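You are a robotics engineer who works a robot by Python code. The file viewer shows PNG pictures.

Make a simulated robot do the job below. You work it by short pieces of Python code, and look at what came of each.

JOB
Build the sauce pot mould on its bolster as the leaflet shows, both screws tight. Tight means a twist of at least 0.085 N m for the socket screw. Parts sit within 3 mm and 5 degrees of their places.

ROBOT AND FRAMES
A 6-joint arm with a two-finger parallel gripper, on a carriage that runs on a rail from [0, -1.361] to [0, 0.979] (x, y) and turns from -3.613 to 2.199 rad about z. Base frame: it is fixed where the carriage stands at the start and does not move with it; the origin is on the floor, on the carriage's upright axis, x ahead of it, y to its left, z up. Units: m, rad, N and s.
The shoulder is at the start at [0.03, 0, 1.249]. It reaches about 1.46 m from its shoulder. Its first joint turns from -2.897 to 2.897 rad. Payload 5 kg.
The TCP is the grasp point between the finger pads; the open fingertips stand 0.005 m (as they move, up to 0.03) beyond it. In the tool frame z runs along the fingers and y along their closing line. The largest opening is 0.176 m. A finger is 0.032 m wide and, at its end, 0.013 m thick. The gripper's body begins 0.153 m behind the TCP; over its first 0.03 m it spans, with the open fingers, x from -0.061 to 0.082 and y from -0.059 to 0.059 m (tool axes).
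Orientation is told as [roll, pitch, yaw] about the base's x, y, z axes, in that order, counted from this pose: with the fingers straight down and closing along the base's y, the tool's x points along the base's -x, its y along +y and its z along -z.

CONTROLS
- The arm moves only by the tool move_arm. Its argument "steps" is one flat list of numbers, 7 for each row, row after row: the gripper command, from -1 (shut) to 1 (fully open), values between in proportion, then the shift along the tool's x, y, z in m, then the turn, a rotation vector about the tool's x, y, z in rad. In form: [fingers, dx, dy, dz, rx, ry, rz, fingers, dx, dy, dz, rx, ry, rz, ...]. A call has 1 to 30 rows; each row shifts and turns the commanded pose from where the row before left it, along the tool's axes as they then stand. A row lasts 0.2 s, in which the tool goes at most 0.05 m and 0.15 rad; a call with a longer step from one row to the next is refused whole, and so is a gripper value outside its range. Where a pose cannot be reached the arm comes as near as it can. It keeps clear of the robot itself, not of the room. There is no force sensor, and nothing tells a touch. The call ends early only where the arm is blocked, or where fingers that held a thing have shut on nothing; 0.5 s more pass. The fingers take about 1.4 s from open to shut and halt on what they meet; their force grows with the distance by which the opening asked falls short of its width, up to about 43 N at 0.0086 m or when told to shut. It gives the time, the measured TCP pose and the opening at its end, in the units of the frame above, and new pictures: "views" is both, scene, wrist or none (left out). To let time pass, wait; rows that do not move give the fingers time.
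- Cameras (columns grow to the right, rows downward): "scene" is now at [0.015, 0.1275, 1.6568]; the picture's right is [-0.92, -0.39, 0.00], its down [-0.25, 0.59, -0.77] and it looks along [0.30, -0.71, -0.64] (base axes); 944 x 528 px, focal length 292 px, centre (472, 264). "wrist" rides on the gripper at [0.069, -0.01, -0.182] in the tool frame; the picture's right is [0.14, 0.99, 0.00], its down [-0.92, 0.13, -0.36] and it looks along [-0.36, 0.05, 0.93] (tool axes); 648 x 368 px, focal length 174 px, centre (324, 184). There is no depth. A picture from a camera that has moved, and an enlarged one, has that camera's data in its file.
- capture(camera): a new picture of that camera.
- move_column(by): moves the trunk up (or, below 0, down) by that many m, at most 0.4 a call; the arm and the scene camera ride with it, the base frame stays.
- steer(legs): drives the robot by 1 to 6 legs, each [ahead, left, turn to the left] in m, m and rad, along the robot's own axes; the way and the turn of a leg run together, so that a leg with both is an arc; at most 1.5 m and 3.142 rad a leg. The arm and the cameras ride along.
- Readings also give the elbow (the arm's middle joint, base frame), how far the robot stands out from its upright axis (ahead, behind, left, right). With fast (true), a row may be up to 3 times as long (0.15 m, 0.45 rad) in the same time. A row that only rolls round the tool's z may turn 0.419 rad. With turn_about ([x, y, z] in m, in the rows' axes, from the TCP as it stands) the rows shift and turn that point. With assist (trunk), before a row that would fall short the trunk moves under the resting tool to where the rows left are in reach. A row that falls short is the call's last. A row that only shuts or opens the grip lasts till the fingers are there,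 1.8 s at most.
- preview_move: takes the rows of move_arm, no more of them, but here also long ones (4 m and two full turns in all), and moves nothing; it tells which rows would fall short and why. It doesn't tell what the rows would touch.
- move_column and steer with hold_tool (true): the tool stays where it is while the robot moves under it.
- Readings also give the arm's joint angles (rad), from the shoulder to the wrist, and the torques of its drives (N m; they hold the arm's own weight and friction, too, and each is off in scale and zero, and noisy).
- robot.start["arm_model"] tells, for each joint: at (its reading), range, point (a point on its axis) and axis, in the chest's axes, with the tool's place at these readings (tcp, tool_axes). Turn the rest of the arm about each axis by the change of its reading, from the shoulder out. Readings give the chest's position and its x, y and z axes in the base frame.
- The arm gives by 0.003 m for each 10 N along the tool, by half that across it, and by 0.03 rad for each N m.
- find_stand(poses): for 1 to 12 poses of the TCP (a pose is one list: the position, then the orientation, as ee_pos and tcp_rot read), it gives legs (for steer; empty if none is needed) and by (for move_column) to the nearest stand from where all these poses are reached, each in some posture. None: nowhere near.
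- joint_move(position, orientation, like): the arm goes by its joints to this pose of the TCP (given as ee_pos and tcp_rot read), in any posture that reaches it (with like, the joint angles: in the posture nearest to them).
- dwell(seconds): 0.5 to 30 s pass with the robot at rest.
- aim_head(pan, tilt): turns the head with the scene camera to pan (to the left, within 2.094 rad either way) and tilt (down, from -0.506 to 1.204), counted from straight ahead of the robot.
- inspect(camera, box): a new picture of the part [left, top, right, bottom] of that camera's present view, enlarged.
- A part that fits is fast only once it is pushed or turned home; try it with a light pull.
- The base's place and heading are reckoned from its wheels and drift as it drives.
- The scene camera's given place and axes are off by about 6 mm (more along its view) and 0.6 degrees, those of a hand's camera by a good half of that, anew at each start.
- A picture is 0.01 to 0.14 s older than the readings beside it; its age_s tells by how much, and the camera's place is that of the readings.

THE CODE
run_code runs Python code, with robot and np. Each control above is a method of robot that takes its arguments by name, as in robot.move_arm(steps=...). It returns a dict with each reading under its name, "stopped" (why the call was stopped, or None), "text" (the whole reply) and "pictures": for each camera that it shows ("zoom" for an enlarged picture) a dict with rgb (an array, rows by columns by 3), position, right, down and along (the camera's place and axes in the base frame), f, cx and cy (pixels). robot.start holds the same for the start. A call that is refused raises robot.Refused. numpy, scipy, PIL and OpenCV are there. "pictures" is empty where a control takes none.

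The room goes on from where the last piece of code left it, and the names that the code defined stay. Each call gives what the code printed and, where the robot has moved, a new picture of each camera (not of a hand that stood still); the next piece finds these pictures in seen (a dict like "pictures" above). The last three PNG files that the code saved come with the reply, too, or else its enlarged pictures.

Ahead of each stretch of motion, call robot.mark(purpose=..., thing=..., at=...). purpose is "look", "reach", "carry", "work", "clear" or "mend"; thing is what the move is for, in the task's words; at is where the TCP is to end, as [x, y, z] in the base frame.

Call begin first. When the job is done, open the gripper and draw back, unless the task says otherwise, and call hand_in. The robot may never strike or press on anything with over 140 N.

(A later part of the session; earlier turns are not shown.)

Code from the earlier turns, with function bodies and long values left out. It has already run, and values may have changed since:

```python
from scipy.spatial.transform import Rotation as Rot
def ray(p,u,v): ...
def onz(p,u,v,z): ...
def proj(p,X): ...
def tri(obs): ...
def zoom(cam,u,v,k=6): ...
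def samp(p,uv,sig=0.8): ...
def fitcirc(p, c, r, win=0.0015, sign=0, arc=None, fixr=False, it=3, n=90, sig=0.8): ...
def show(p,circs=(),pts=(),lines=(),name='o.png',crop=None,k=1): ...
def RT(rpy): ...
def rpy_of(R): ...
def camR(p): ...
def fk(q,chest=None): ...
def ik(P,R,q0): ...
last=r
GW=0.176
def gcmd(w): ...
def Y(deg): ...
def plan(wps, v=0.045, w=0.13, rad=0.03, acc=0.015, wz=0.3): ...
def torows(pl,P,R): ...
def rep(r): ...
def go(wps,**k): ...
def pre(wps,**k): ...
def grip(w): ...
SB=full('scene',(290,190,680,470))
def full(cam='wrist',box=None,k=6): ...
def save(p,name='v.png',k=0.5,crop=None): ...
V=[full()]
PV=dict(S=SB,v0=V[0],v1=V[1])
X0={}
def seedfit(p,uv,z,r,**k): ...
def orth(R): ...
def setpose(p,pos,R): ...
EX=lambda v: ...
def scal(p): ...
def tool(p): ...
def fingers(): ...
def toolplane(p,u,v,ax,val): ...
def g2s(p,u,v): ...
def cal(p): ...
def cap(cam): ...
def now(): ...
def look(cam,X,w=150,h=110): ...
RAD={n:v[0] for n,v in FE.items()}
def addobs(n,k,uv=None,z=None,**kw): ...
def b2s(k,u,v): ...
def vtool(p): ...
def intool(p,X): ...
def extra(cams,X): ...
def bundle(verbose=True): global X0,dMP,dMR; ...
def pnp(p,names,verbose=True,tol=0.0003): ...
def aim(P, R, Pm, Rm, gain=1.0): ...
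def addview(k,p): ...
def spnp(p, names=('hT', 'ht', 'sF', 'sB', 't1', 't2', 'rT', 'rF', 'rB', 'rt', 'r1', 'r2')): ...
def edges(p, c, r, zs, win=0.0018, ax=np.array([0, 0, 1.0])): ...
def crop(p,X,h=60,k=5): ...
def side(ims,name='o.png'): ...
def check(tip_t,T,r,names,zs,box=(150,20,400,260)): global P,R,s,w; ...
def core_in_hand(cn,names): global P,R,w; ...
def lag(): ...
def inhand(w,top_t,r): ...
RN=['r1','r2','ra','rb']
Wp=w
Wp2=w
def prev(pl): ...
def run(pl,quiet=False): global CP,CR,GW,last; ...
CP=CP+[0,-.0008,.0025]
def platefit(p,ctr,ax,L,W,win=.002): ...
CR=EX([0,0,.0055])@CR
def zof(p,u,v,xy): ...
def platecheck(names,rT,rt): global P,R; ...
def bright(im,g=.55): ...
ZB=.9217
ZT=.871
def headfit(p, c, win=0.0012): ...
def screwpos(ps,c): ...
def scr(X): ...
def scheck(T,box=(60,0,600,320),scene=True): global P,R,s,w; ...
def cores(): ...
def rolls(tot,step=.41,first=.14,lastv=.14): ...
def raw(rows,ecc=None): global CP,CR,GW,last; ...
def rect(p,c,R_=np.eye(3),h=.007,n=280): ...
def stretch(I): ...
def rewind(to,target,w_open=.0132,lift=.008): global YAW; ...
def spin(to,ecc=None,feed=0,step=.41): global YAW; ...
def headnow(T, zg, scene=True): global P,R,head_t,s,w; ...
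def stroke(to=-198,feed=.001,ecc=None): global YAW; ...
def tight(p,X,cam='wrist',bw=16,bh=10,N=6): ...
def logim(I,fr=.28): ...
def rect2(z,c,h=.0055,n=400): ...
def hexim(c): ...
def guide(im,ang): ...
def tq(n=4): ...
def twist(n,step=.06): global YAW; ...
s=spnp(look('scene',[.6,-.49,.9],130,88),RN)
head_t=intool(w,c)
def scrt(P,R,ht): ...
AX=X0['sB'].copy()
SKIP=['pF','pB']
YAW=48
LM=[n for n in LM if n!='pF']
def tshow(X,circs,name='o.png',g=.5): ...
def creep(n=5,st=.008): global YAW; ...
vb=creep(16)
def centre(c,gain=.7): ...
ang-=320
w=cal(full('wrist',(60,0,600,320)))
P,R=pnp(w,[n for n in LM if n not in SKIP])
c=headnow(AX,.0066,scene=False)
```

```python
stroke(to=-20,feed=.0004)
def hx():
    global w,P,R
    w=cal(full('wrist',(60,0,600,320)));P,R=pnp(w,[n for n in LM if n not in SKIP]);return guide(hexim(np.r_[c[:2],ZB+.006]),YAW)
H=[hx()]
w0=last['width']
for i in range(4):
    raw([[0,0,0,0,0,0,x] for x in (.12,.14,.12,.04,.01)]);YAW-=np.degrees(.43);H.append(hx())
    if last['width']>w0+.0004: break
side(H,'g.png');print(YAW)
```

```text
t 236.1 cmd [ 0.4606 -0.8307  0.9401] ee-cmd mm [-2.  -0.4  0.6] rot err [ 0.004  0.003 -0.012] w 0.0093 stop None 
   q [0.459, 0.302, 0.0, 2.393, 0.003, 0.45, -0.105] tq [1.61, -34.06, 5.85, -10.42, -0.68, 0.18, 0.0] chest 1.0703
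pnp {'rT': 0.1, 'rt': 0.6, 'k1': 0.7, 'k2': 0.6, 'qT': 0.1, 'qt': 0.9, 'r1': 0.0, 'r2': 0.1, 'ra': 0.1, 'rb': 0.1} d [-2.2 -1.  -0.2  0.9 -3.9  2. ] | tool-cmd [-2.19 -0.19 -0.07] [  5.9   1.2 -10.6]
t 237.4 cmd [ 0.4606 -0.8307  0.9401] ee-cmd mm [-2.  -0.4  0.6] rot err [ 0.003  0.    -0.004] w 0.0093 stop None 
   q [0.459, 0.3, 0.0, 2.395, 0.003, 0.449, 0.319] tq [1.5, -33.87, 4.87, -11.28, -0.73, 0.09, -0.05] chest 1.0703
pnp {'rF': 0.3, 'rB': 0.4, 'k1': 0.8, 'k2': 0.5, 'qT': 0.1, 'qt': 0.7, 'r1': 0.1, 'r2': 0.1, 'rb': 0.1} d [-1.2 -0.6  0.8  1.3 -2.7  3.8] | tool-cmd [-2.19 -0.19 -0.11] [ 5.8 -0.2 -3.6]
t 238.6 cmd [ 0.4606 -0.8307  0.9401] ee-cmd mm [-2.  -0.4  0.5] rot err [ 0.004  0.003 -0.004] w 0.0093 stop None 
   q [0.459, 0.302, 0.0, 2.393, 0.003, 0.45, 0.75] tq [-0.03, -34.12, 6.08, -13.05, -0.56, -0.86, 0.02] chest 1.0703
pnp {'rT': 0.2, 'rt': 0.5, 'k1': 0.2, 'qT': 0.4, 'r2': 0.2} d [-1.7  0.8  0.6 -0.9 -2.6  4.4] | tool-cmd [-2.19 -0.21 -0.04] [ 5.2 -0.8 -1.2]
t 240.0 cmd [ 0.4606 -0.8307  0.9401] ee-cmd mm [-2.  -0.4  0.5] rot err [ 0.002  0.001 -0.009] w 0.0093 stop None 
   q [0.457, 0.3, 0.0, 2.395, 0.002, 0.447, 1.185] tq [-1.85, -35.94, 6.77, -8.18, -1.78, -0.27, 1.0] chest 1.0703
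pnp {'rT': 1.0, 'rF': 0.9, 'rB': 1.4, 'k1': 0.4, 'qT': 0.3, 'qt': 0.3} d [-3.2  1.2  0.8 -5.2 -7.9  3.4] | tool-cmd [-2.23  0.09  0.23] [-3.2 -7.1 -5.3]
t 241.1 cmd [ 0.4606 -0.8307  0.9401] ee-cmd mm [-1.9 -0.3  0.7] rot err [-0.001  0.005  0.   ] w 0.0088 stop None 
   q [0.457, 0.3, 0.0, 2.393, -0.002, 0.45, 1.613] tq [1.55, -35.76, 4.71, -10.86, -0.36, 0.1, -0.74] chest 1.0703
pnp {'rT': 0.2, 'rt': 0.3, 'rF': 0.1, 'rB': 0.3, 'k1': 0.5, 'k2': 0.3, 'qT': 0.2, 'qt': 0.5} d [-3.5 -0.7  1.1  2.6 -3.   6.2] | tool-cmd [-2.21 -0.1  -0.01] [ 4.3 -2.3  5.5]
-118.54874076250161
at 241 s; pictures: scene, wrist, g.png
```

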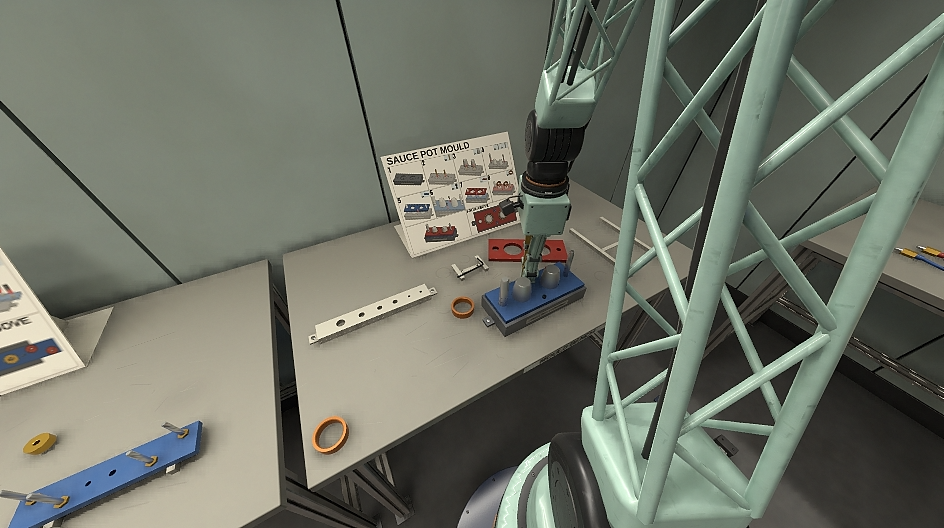

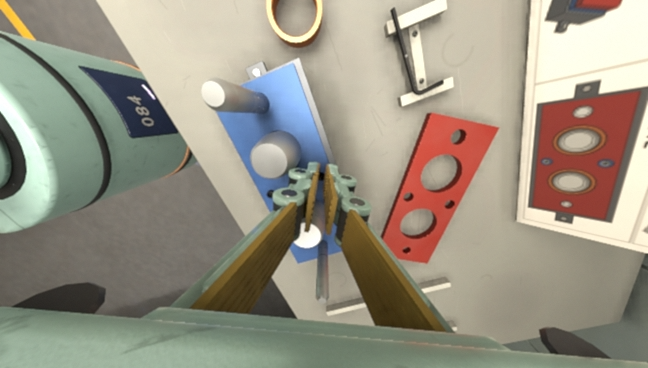

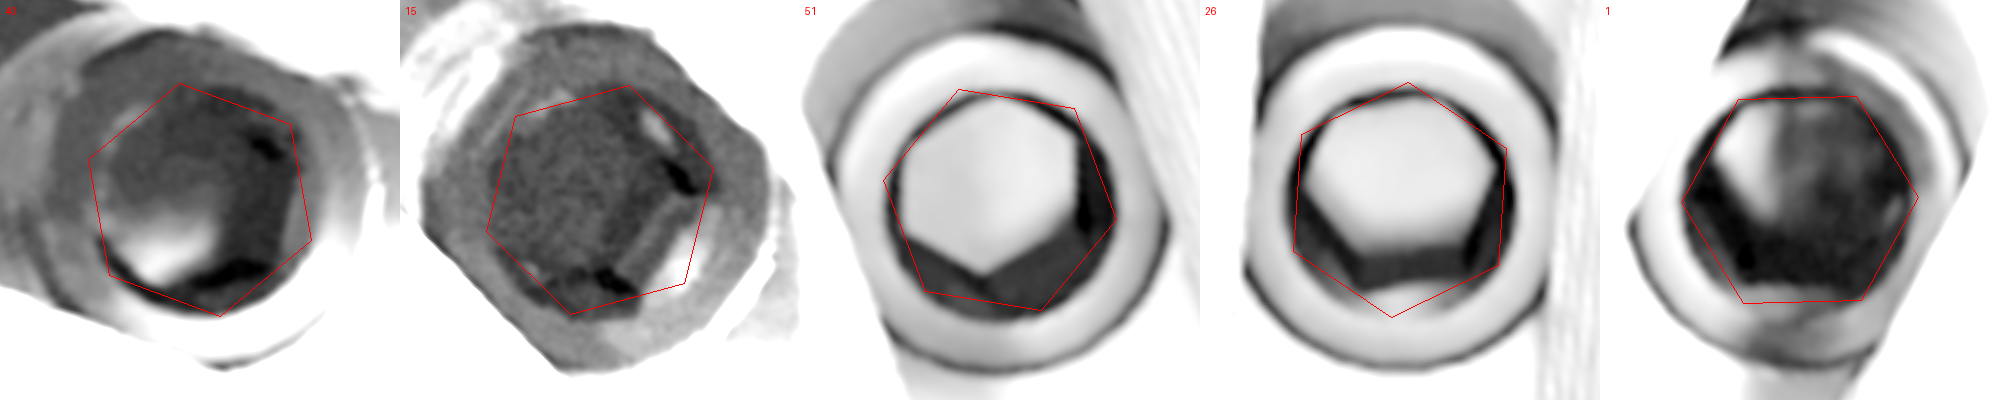

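```python
vt=creep(16)
H=[H[-1],hx()];side(H,'g.png');print(last['width'],YAW,'twist',np.mean(vt[3:])-np.mean(vb[3:]))
```

```text
tq [-0.15, -0.09, -0.07, -0.14, -0.33, -0.25, -0.29, -0.25, -0.35, -0.11, -0.14, 0.01, -0.06, 0.01, -0.27, -0.42] mean -0.199
lag [-1.9 -4.9 -3.9 -5.9 -6.9 -5.9 -7.9 -6.9 -7.9  0.1 -2.9 -1.9 -1.9 -6.9 -2.9 -6.9] -5.0
pnp {'rT': 0.1, 'rt': 0.4, 'rF': 0.1, 'rB': 0.3, 'k1': 0.4, 'k2': 0.5, 'qT': 0.2, 'qt': 0.7} d [-1.9 -0.7  0.1 -0.3 -3.8  5.3] | tool-cmd [-2.16 -0.    0.36] [-0.8 -2.4 -0.3]
0.0084 -125.88260054017604 twist -0.020769230769230734
at 250 s; pictures: scene, wrist, g.png
```

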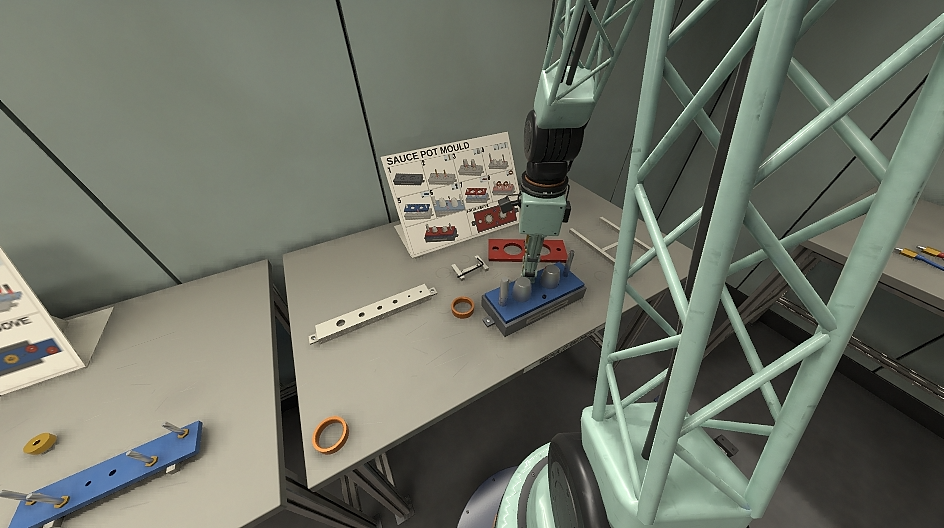

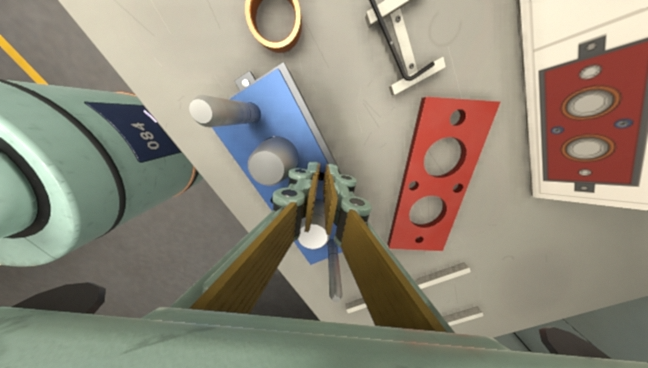

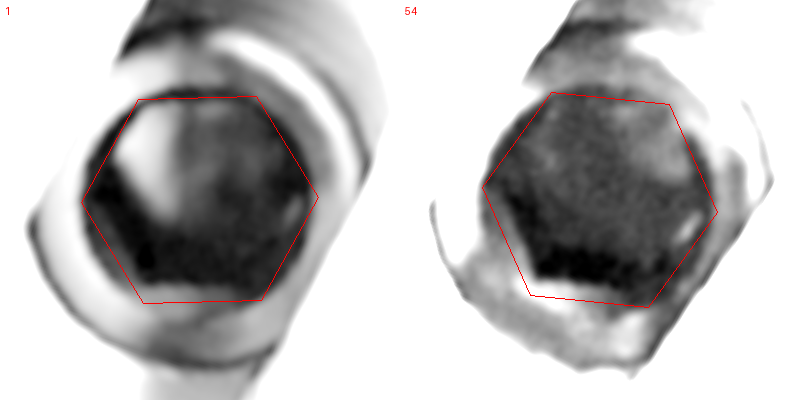

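```python
import io,contextlib
H=[]
for i in range(9):
    with contextlib.redirect_stdout(io.StringIO()): raw([[0,0,0,0,0,0,.05],[0,0,0,0,0,0,.03],[0,0,0,0,0,0,.005]])
    YAW-=np.degrees(.085);print(round(YAW,1),last['width'],last['joint torques'][6],round(Rot.from_matrix(RT(last['tcp_rot'])@CR.T).as_rotvec()[2]*1e3,1))
    if last['width']>=.0086: break
H.append(hx())
if last['width']>=.0086:
    vt=creep(14);H.append(hx());print(last['width'],YAW,'twist',np.mean(vt[3:])-np.mean(vb[3:]))
side(H,'g.png')
```

```text
-130.8 0.0084 0.03 -5.9
-135.6 0.0084 -0.21 -1.9
-140.5 0.0084 -0.33 -6.9
-145.4 0.0084 0.01 -3.9
-150.2 0.0084 -0.41 -7.9
-155.1 0.0084 -0.3 -5.9
-160.0 0.0084 -0.13 -2.9
-164.8 0.0084 -0.12 -3.9
-169.7 0.0084 -0.05 1.1
pnp {'rT': 0.1, 'rt': 0.5, 'rF': 0.2, 'rB': 0.3, 'qT': 0.4, 'qt': 1.0} d [-2.2  1.7  1.3 -3.2 -6.2  3.2] | tool-cmd [-2.12  0.08  0.37] [-6.9 -2.9  3.6]
at 256 s; pictures: scene, wrist, g.png
```

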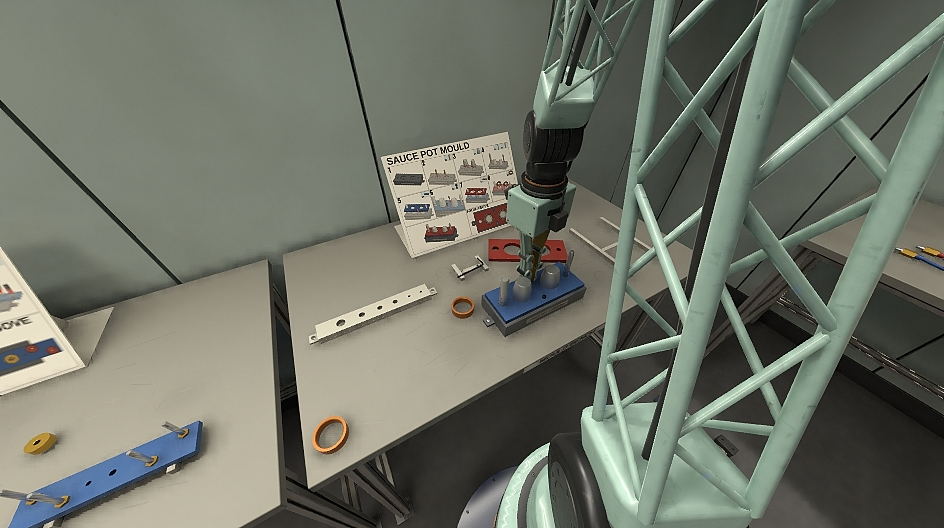

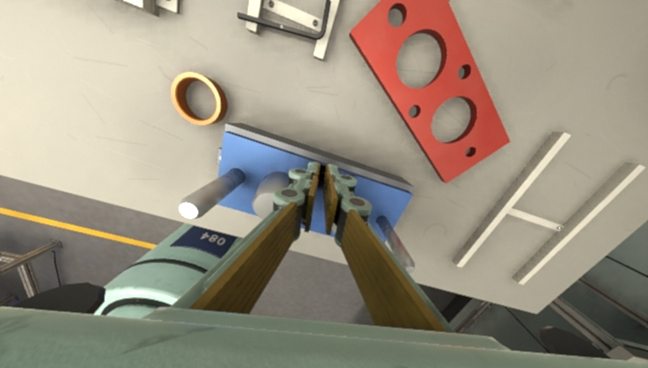

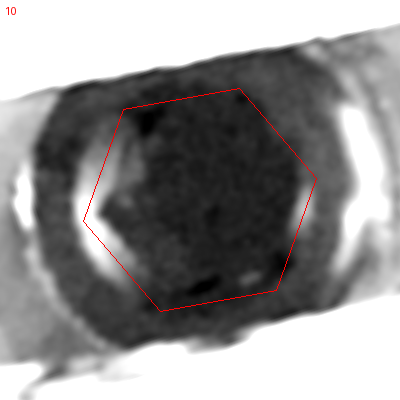

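```python
def steps(n,st=.085,wmax=.0086):
    global YAW
    for i in range(n):
        with contextlib.redirect_stdout(io.StringIO()): raw([[0,0,0,0,0,0,st*f_] for f_ in (.6,.34,.06)])
        YAW-=np.degrees(st);print(round(YAW,1),last['width'],last['joint torques'][6],round(Rot.from_matrix(RT(last['tcp_rot'])@CR.T).as_rotvec()[2]*1e3,1))
        if last['width']>=wmax: break
steps(2,.07)
vt=creep(10);H=[hx()];print(last['width'],YAW,'twist',np.mean(vt[3:])-np.mean(vb[3:]))
side(H,'g.png')
c=headnow(AX,.006,scene=False)
```

```text
-173.7 0.0084 0.14 -3.9
-177.7 0.0084 0.07 3.1
tq [-0.09, 0.21, 0.02, 0.07, 0.25, -0.03, 0.03, 0.12, -0.12, 0.07] mean 0.056
lag [ 2.1  1.1  2.1  3.1  4.1  2.9  3.9  3.9 -4.1  1.9] 2.2
pnp {'rt': 0.3, 'rF': 0.1, 'rB': 0.1, 'qT': 0.7, 'qt': 0.8, 'r1': 0.1, 'r2': 0.2} d [-0.6  1.2  1.1 -2.5 -1.6 -0.6] | tool-cmd [-2.03  0.03  0.52] [-5.5  2.2  0.5]
0.0084 -182.3189433605622 twist 0.2341758241758242
pnp {'rt': 0.3, 'rF': 0.1, 'rB': 0.1, 'qT': 0.7, 'qt': 0.8, 'r1': 0.1, 'r2': 0.2} d [-0.6  1.2  1.1 -2.5 -1.6 -0.6] | tool-cmd [-2.03  0.03  0.52] [-5.5  2.2  0.5]
wrist: head-axis [ 0.41 -0.1   0.  ] r5.26 e0.10 axis in tool [ 0.02  0.   12.92] head in tool [ 0.43  0.09 12.92]
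at 264 s; pictures: scene, wrist, g.png, o.png
```

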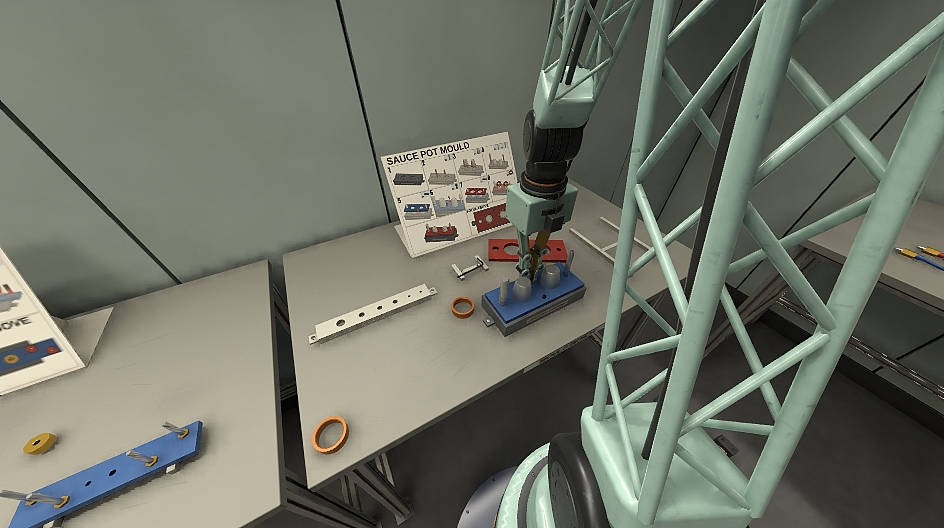

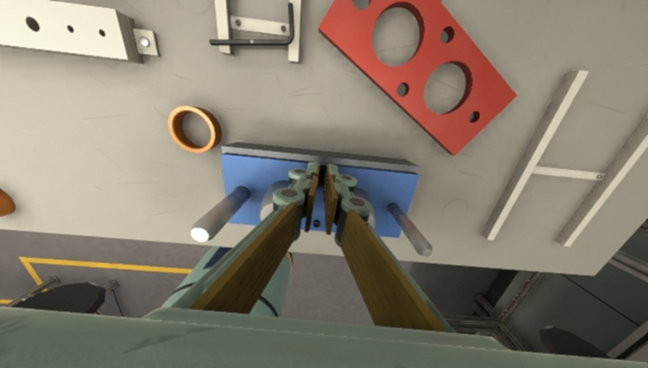

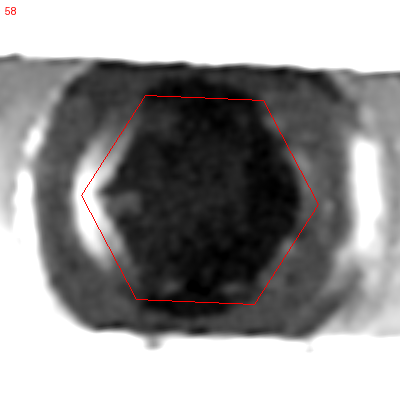

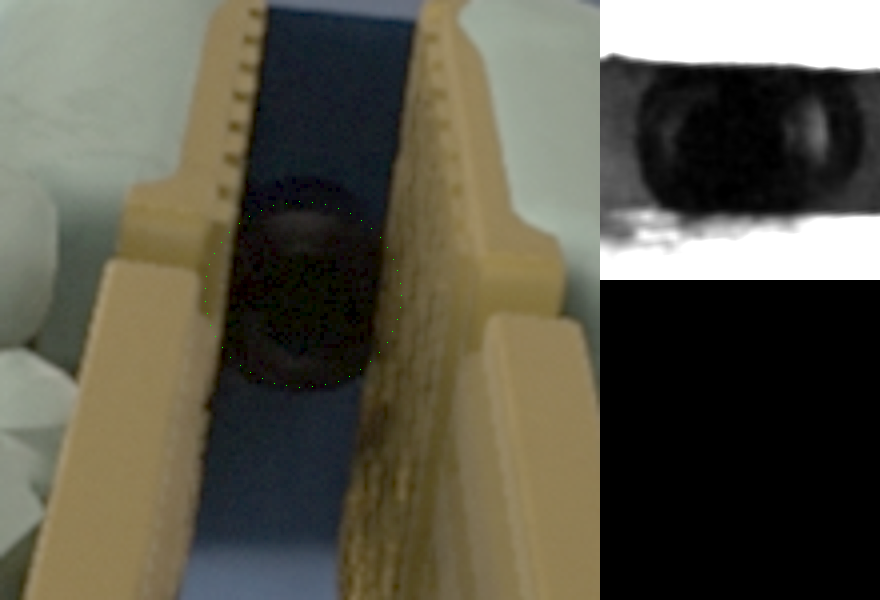

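```python
tq(3)
robot.mark(purpose='clear',thing='second socket screw',at=[CP[0],CP[1],0.995])
grip(.0132)
AX=X0['sF'].copy()
robot.mark(purpose='reach',thing='socket screw',at=[AX[0],AX[1],0.94])
x,y=AX[0]+.0019,AX[1]
go([((CP[0],CP[1],.965),),((CP[0],CP[1],1.0),Y(-170)),((x,y,1.0),Y(-119)),((x,y,.965),Y(-106)),((x,y,.949),)],rad=.015,w=.145);YAW=-106
c=headnow(AX,.0058,scene=False);side([guide(hexim(c),14)],'g.png')
```

```text
tq7 [0.18, 0.04, 0.05] 0.09
t 265.8 cmd [ 0.4606 -0.8307  0.9401] ee-cmd mm [-1.6  0.7 -0.9] rot err [-0.002  0.006 -0.011] w 0.0137 stop None 
   q [0.454, 0.302, 0.0, 2.393, -0.01, 0.452, 2.744] tq [0.55, -34.64, 5.46, -9.93, -0.75, -0.11, -0.23] chest 1.0703
t 268.9 cmd [ 0.3925 -0.8307  0.949 ] ee-cmd mm [-1.   1.6 -0.7] rot err [ 0.002  0.005 -0.006] w 0.0137 stop None 
   q [0.525, 0.225, 0.0, 2.499, -0.005, 0.422, 1.332] tq [0.38, -27.32, 5.93, -10.35, -0.66, 0.17, -0.18] chest 1.0703
pnp {'rT': 0.2, 'rt': 0.3, 'rF': 0.1, 'rB': 0.2, 'k1': 0.4, 'qT': 0.2} d [-1.4  0.2  0.4  1.3  0.4  0.4] | tool-cmd [-1.96  0.9  -0.5 ] [ 2.8  2.6 -6.8]
wrist: head-axis [-0.23 -0.06  0.  ] r4.88 e0.03 axis in tool [-0.89  0.38 21.  ] head in tool [-1.01  0.18 21.  ]
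at 269 s; pictures: scene, wrist, o.png, g.png
```

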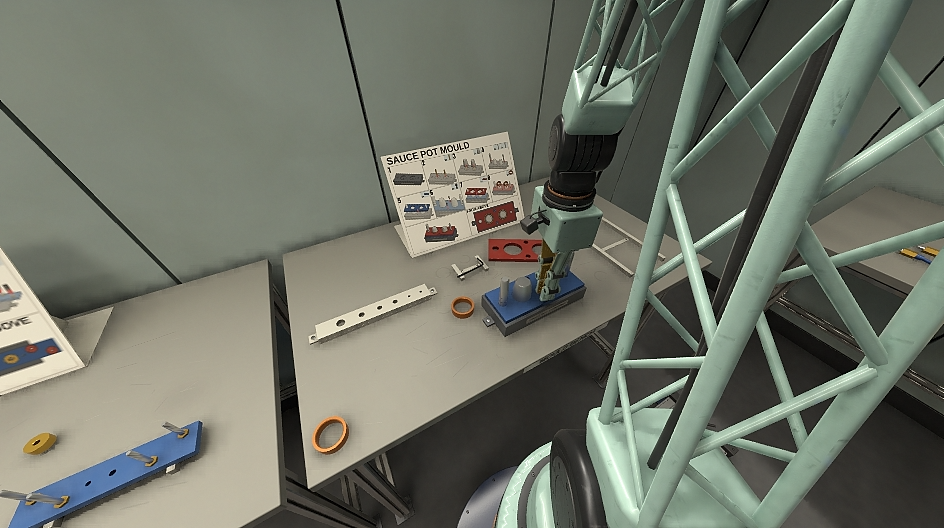

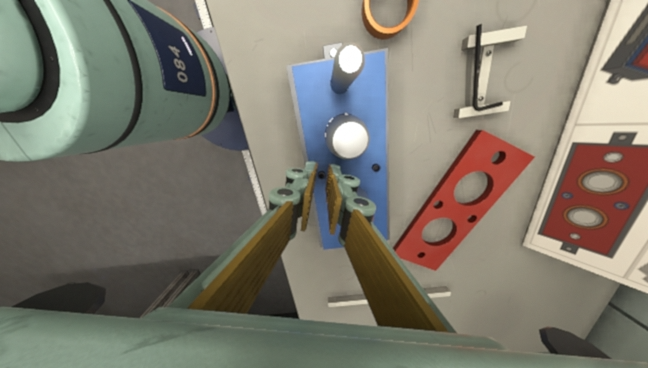

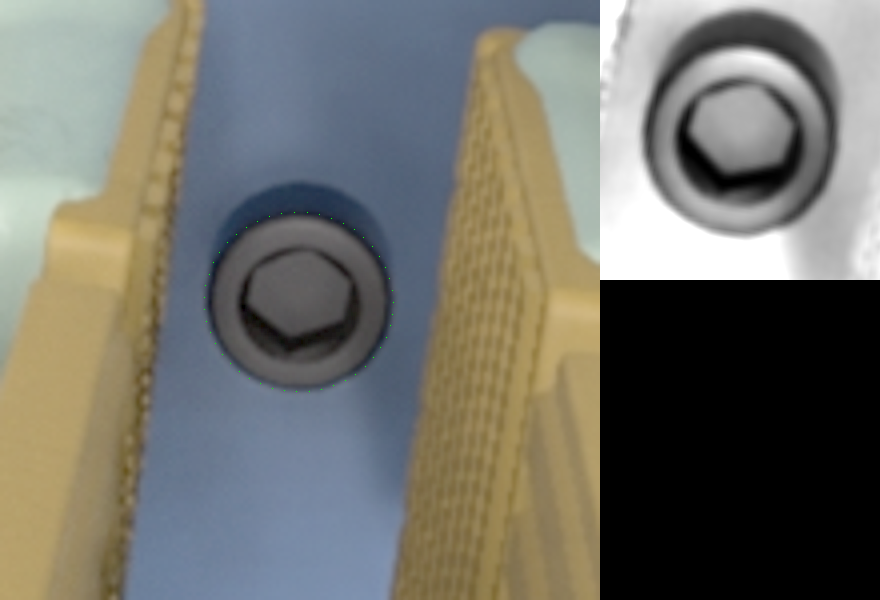

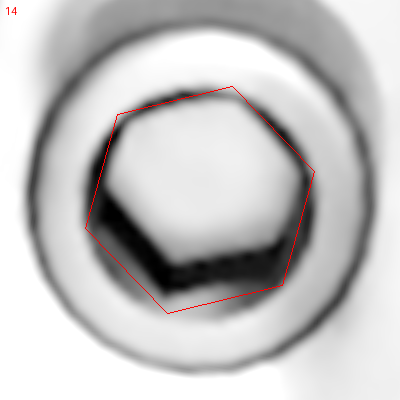

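```python
H=[guide(hexim(c),12)]
a=CP+np.r_[(c-P)[:2]*.8,-.0085]
go([(a,Y(-108))],v=.006,acc=.005);YAW=-108
robot.mark(purpose='work',thing='socket screw',at=[AX[0],AX[1],0.94])
grip(0)
vt=creep(14);H.append(hx());print(last['width'],YAW,'twist',np.mean(vt[3:])-np.mean(vb[3:]))
side(H,'g.png')
```

```text
t 269.9 cmd [ 0.3924 -0.8314  0.9405] ee-cmd mm [-0.8 -0.1 -0.2] rot err [-0.002 -0.    -0.005] w 0.0137 stop None 
   q [0.529, 0.241, 0.0, 2.51, -0.003, 0.389, 1.361] tq [-0.48, -29.54, 4.9, -9.78, -0.62, -0.08, 0.03] chest 1.0703
t 270.7 cmd [ 0.3924 -0.8314  0.9405] ee-cmd mm [-1.1  0.  -0.1] rot err [-0.002 -0.    -0.005] w 0.0085 stop None 
   q [0.529, 0.241, 0.0, 2.512, -0.003, 0.391, 1.361] tq [-0.43, -29.12, 5.19, -10.62, -0.86, -0.29, -0.04] chest 1.0703
tq [0.05, -0.09, -0.12, -0.09, -0.01, 0.19, 0.04, 0.2, 0.05, 0.13, 0.11, 0.29, -0.06, 0.09] mean 0.085
lag [-2. -2. -1.  2. -0.  1.  4. -0.  1.  6. -1.  2. -1.  1.] 1.3
pnp {'rT': 0.3, 'rt': 0.3, 'rF': 0.1, 'rB': 0.0, 'k1': 0.3, 'qT': 0.3} d [-2.4  0.8  0.5 -0.2 -2.4  2.2] | tool-cmd [-2.22  0.41 -0.01] [-2.  -2.2  3.1]
0.0088 -114.41712730546513 twist 0.2639160839160839
at 279 s; pictures: scene, wrist, g.png
```

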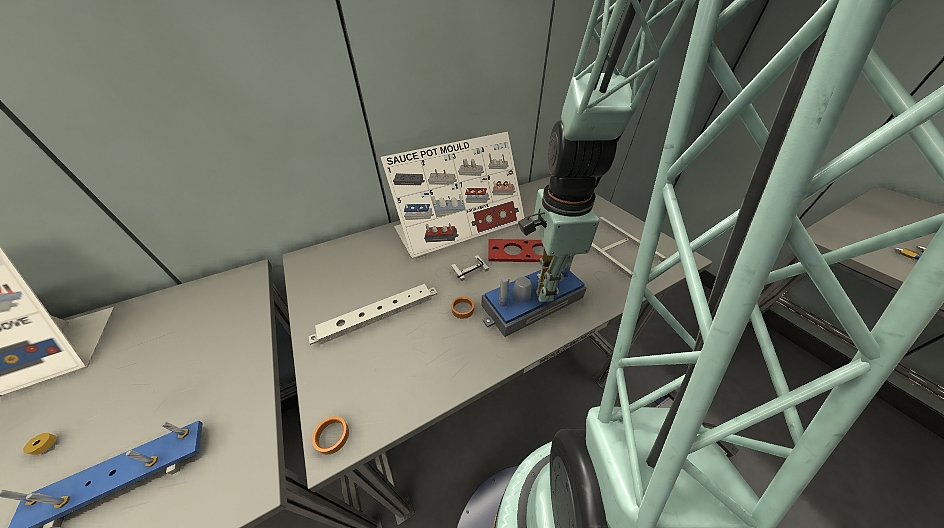

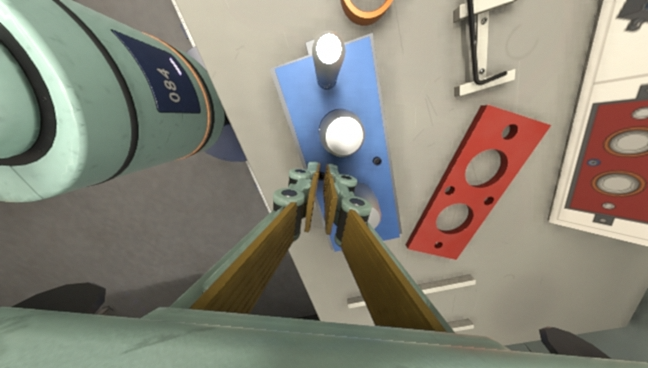

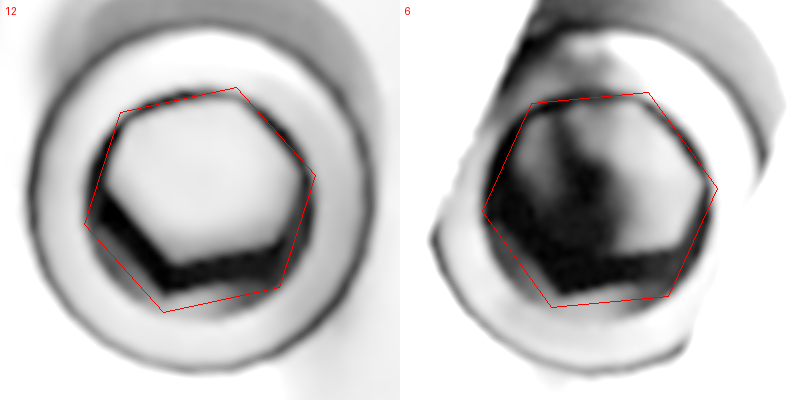

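```python
rc=(X0['rT']+X0['rt']+X0['rF']+X0['rB'])/4;rax=X0['rT']-X0['rt'];yr=np.degrees(np.arctan2(rax[1],rax[0]))-180;print(rc,yr)
robot.mark(purpose='clear',thing='socket screw',at=[CP[0],CP[1],1.01])
grip(.0125)
robot.mark(purpose='reach',thing='red plate',at=[rc[0],rc[1],0.889])
x,y=rc[0]+.0022,rc[1]
go([((CP[0],CP[1],.98),None,.0125),((CP[0],CP[1],1.015),None,.02),((.52,-.88,1.01),Y(-119),.07),((x,y,.96),Y(yr+.2),.112),((x,y,.912),)],rad=.025)
w=cal(full('wrist',(60,0,600,320)));P,R=pnp(w,['rT','rt','rF','rB','k1','k2']);print(intool(w,rc),intool(w,X0['rT']),intool(w,X0['rt']));save(w,k=.4)
```

```text
[ 0.5964 -0.9386  0.8821] -121.00383359974737
t 279.9 cmd [ 0.3924 -0.8314  0.9405] ee-cmd mm [-1.9  0.2  0.3] rot err [-0.004 -0.    -0.009] w 0.0123 stop None 
   q [0.527, 0.239, 0.0, 2.512, -0.01, 0.391, 1.484] tq [0.05, -28.01, 5.3, -9.13, -0.71, -0.06, 0.02] chest 1.0703
t 282.6 cmd [ 0.5986 -0.9386  0.912 ] ee-cmd mm [-1.5 -0.8  0.5] rot err [-0.     0.001 -0.004] w 0.1116 stop None 
   q [0.511, 0.513, 0.0, 2.051, -0.003, 0.579, 1.599] tq [-0.75, -47.54, 4.38, -14.42, -0.84, 0.01, -0.12] chest 1.0703
pnp {'rT': 0.3, 'rt': 0.2, 'rF': 0.4, 'rB': 0.2, 'k2': 0.1} d [ 0.2 -0.5  0.2 -0.5 -1.  -0.2] | tool-cmd [-1.57 -1.63 -0.6 ] [-0.1 -0.5 -3.6]
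[ 0.0011 -0.0014  0.0293] [ 0.0991 -0.0014  0.0292] [-0.0969 -0.0014  0.0292]
at 283 s; pictures: scene, wrist, v.png
```

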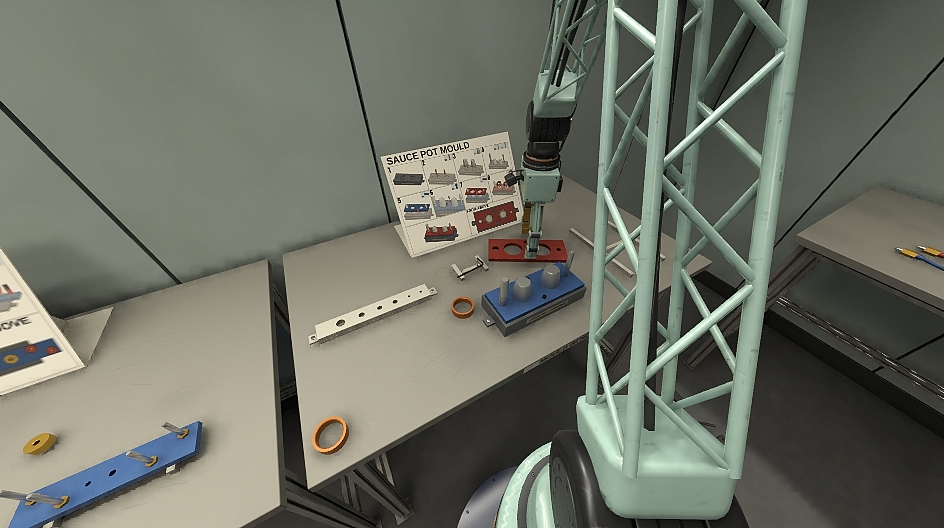

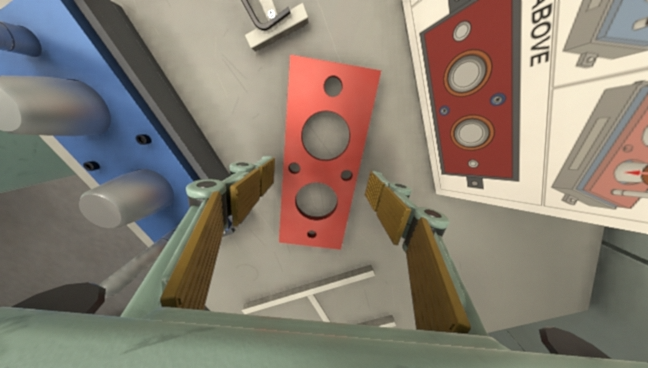

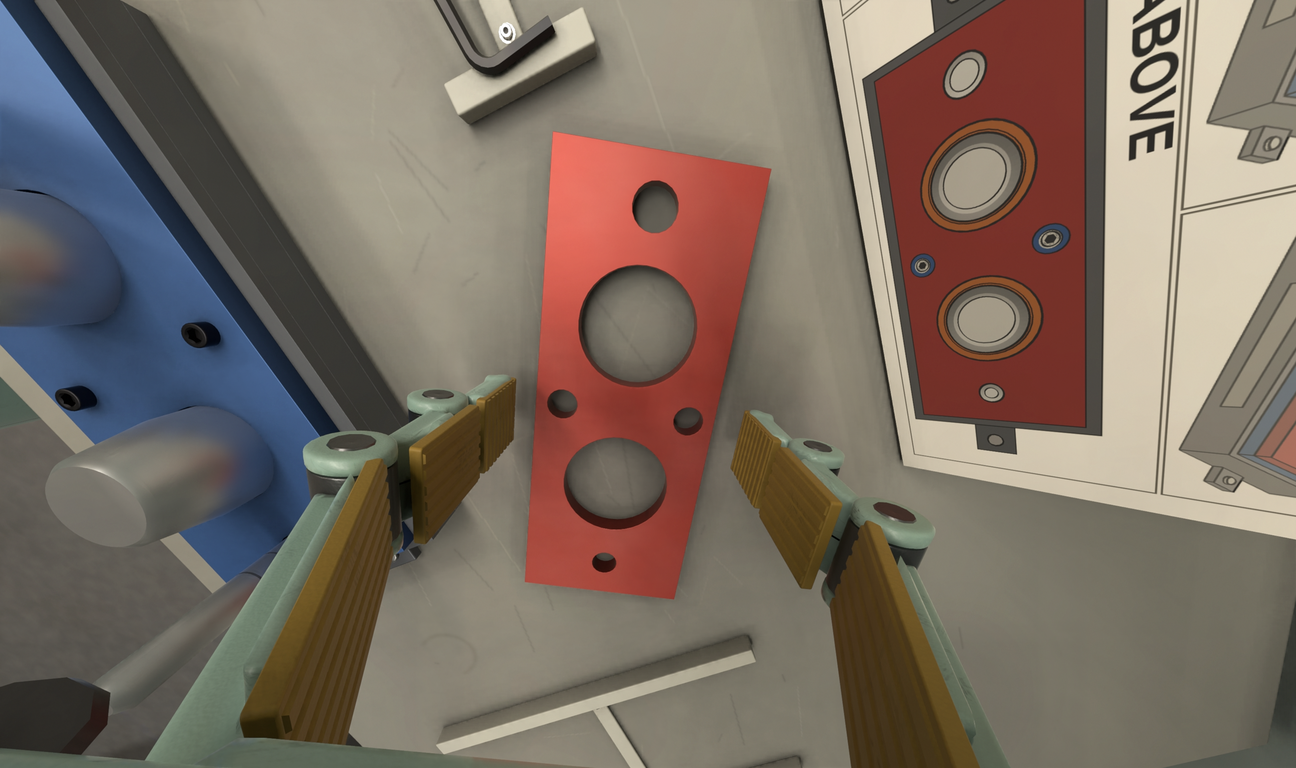

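```python
a=CP+(rc-P);a[2]=.8893
go([(a+[0,0,.011],None,.11),(a,None,.107)],v=.015,acc=.008)
grip(0)
w=cal(full('wrist',(60,0,600,320)));P,R=pnp(w,['rT','rt','rF','rB']);pT_t,pt_t=intool(w,X0['rT']),intool(w,X0['rt']);pc_t=intool(w,rc);print(pT_t,pt_t)
RT_={n:intool(w,X0[n]) for n in ['rT','rt','rF','rB']}
BC=(X0['hT']+X0['ht']+X0['sF']+X0['sB'])/4
assert .094<last['width']<.098
robot.mark(purpose='carry',thing='red plate',at=[BC[0],BC[1],0.94])
x,y=BC[0]+.0018-pc_t[1],BC[1]-.0003-pc_t[0]
go([((CP[0],CP[1],1.052),),((x,y,1.055),Y(-89.7)),((x,y,1.032),)],rad=.035,v=.04,acc=.01)
def redcheck():
    global w,s,P,R
    w=cal(full('wrist',(200,0,520,320)));P,R=pnp(w,['k1','k2','qT','qt','r2','r1']);save(w,k=.4)
    s=spnp(look('scene',[.47,-.74,.95],260,130),RN);save(s,'g.png',.8)
    for n,h in [('rT','hT'),('rt','ht'),('rB','sB')]:
        c,rr,e,_=fitcirc(w,P+R@RT_[n],RAD[n],win=.0008);c2,r2,e2,_=fitcirc(s,P+R@RT_[n],RAD[n],win=.002)
        X,res=tri([(s,*proj(s,c2)),(w,*proj(w,c))])
        print(n,'slip',np.round((intool(w,c)-RT_[n])*1e3,2),'wrist',np.round((c-X0[h])*1e3,2),'scene',np.round((c2-X0[h])*1e3,2),'r%.2f'%((r2-RAD[n])*1e3),'tri',np.round((X-X0[h])*1e3,2))
redcheck()
```

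```text
t 283.5 cmd [ 0.598  -0.937   0.8893] ee-cmd mm [-1.8 -1.  -1. ] rot err [-0.     0.001 -0.004] w 0.1065 stop None 
   q [0.51, 0.541, 0.0, 2.068, -0.003, 0.536, 1.6] tq [-0.15, -49.88, 5.85, -12.94, -0.79, 0.14, 0.07] chest 1.0703
t 284.6 cmd [ 0.598  -0.937   0.8893] ee-cmd mm [-1.9 -0.8 -0.5] rot err [ 0.    -0.001 -0.004] w 0.0957 stop None 
   q [0.511, 0.539, 0.0, 2.068, -0.002, 0.534, 1.599] tq [0.7, -48.56, 5.24, -14.15, -0.57, 0.66, -0.15] chest 1.0703
pnp {'rT': 0.1, 'rt': 0.2, 'rF': 0.4, 'rB': 0.1} d [-0.5  0.1  0.9 -0.4  0.2 -0.9] | tool-cmd [-1.63 -1.73  0.52] [ 2.  -1.3 -3.5]
[0.0981 0.     0.0079] [-0.0979  0.      0.0075]
t 287.8 cmd [ 0.4264 -0.8311  1.032 ] ee-cmd mm [-0.6  0.2  0. ] rot err [-0.002  0.002 -0.01 ] w 0.0957 stop None 
   q [0.489, 0.126, 0.0, 2.358, -0.005, 0.66, 1.089] tq [0.03, -28.04, 5.51, -16.18, -0.77, 0.29, -0.01] chest 1.0703
pnp {'k1': 0.4, 'k2': 0.2, 'qT': 0.3} d [-1.1  0.2  0.2 -0.  -0.1  0.9] | tool-cmd [-2.12  0.39 -0.97] [  0.6   3.3 -11.1]
scene shift [0.2  0.02] 4
rT slip [ 0.02 -0.    0.  ] wrist [  0.15   0.16 113.05] scene [  0.61  -0.   113.05] r-0.01 tri [  0.21   0.18 113.44]
rt slip [ 0.01 -0.    0.  ] wrist [ -0.81   0.07 113.35] scene [  1.07   0.65 113.35] r0.58 tri [ -0.81   2.72 115.82]
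rB slip [-0.04 -0.   -0.  ] wrist [ -0.29  -0.13 113.09] scene [  0.01  -0.09 113.09] r-0.03 tri [ -0.3    0.06 113.38]
at 288 s; pictures: scene, wrist, v.png, g.png
```

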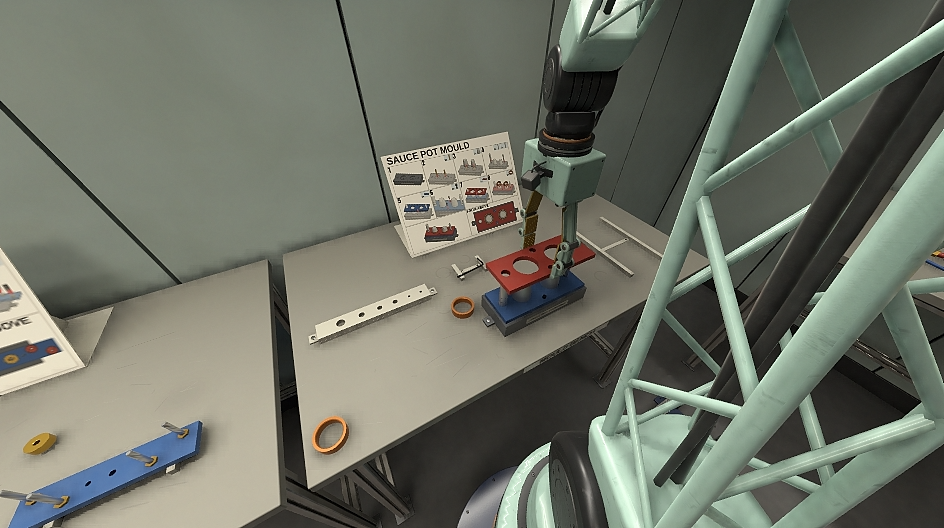

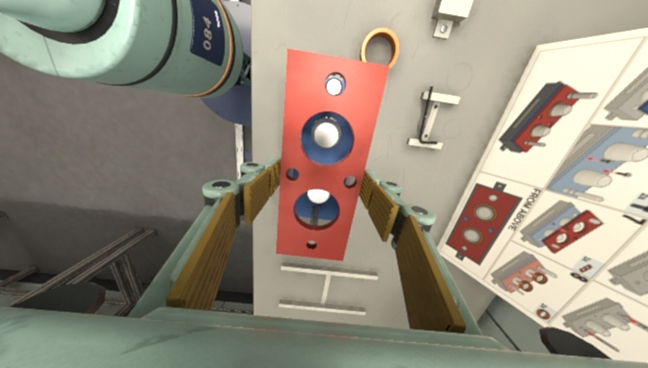

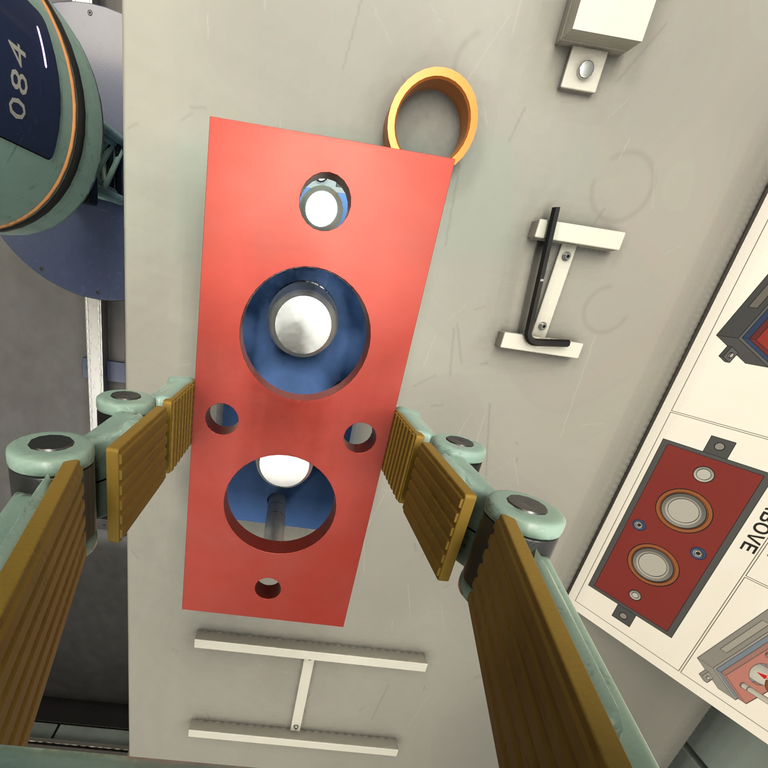

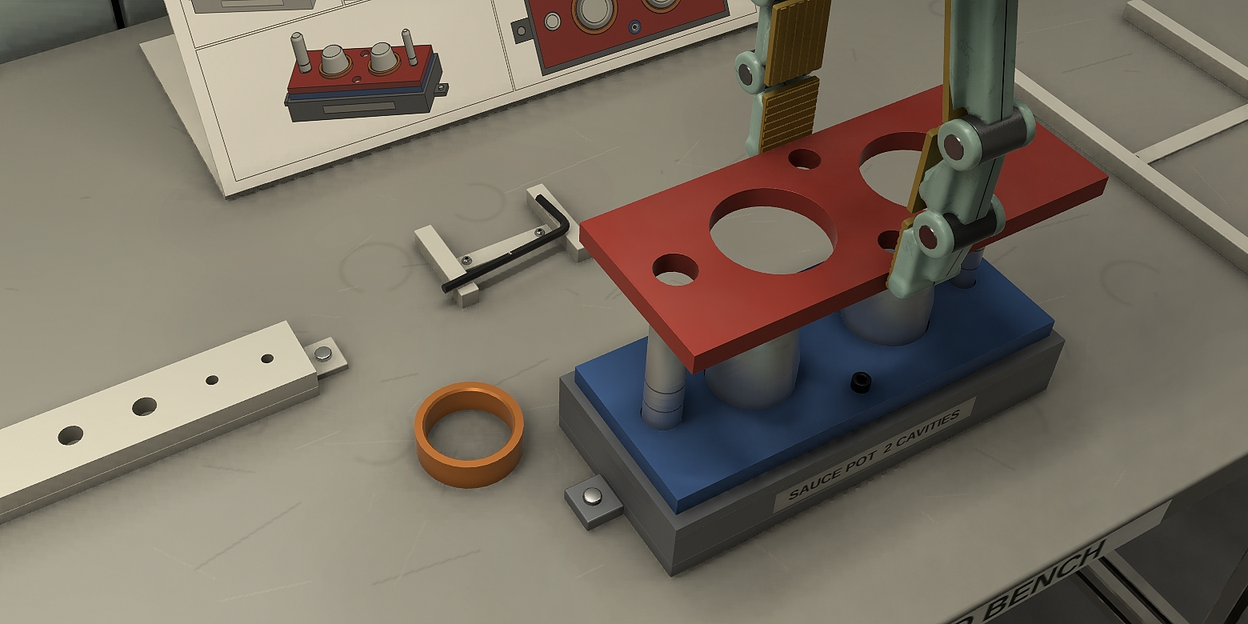

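```python
a=CP+[.0001,0,-.005]
go([(a,Y(-89.45)),((a[0],a[1],1.010),)],v=.008,acc=.006);print(lag())
for z in (.976,.9405):
    if lag()>.002: break
    go([((a[0],a[1],z),)],v=.012,acc=.008);print(lag())
w=cal(full('wrist',(200,0,520,320)));P,R=pnp(w,['k1','k2','qT','qt']);save(w,k=.5)
print('top',(P+R@pc_t),((P+R@pc_t)-BC)*1e3)
ZR=.9332
for k in ['k1','k2']:
    c,rr,e,_=fitcirc(w,np.r_[X0[k][:2],ZR],.0295);print(k,(c-X0[k])*1e3,rr,e)
# rings
def ringfit(ps,c):
    for it in range(3):
        ob=[];t=''
        for p in ps:
            az=np.degrees(np.arctan2(*(np.array(c)-p['position'])[[1,0]]))
            cc,rr,e,_=fitcirc(p,c,.029,win=.002,arc=[(az-100,az+100)]);ob.append((p,*proj(p,cc)));t+=' r%.2f e%.2f'%(rr*1e3,e*1e3)
        c,res=tri(ob)
    print(c,res*1e3,t);return c
RA=ringfit([SB,V[1],V[2],PV['vc']],tri([(SB,*b2s('key',428.5,356.5)),(V[1],1079*2,483*2)])[0])
RB=ringfit([SB,V[1],Wp,Wp2],tri([(SB,*b2s('ringB',462,264)),(Wp2,735*2,607*2)])[0])
side([show(p,[(X,.029),(X,.0235),(np.r_[X[:2],ZT],.029)],name=None,**crop(p,X,h,300/h)) for p,X,h in [(SB,RA,100),(SB,RB,140),(PV['vc'],RA,240)]])
```

```text
t 288.9 cmd [ 0.4265 -0.8311  1.01  ] ee-cmd mm [-0.2  0.2 -0.2] rot err [-0.001  0.005 -0.008] w 0.0957 stop None 
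   q [0.489, 0.157, 0.0, 2.384, -0.007, 0.602, 1.08] tq [-0.13, -30.07, 4.64, -15.15, -0.85, 0.24, 0.05] chest 1.0703
-0.0009898023665526612
t 290.2 cmd [ 0.4265 -0.8311  0.976 ] ee-cmd mm [-1.5  0.6  0.1] rot err [-0.001  0.003 -0.008] w 0.0957 stop None 
   q [0.49, 0.209, 0.0, 2.419, -0.005, 0.515, 1.08] tq [-0.1, -30.51, 6.21, -13.62, -0.84, -0.08, -0.06] chest 1.0703
0.0002506352152333857
t 291.4 cmd [ 0.4265 -0.8311  0.9405] ee-cmd mm [-2.  -0.4  2.3] rot err [-0.001  0.005 -0.007] w 0.0957 stop None 
   q [0.49, 0.269, 0.0, 2.45, -0.005, 0.424, 1.08] tq [1.19, -33.18, 5.95, -12.63, -0.99, -0.11, 0.12] chest 1.0704
0.0013495609771455586
pnp {'k1': 0.9, 'k2': 0.9, 'qT': 0.3, 'qt': 0.9} d [-1.8 -0.5  1.3 -0.3 -1.5 -1.8] | tool-cmd [-2.51  0.08  1.71] [ 2.2  1.6 -8.4]
top [ 0.424  -0.8309  0.9345] [-0.6183 -0.1987 24.3784]
k1 [ -0.3694  -0.05   -35.6874] 0.02971640097692457 2.2077088165872727e-05
k2 [ -0.5324  -0.9643 -35.6278] 0.029669417385949748 5.464625705897848e-05
[ 0.4915 -0.6575  0.8881] [0.1424 0.0661 0.1167 0.0853]  r28.93 e0.05 r29.04 e0.06 r28.93 e0.04 r28.95 e0.03
[ 0.3475 -0.3113  0.8878] [0.0221 0.2556 0.2379 0.479 ]  r28.95 e0.04 r28.87 e0.08 r29.14 e0.04 r29.11 e0.08
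at 291 s; pictures: scene, wrist, v.png, o.png
```

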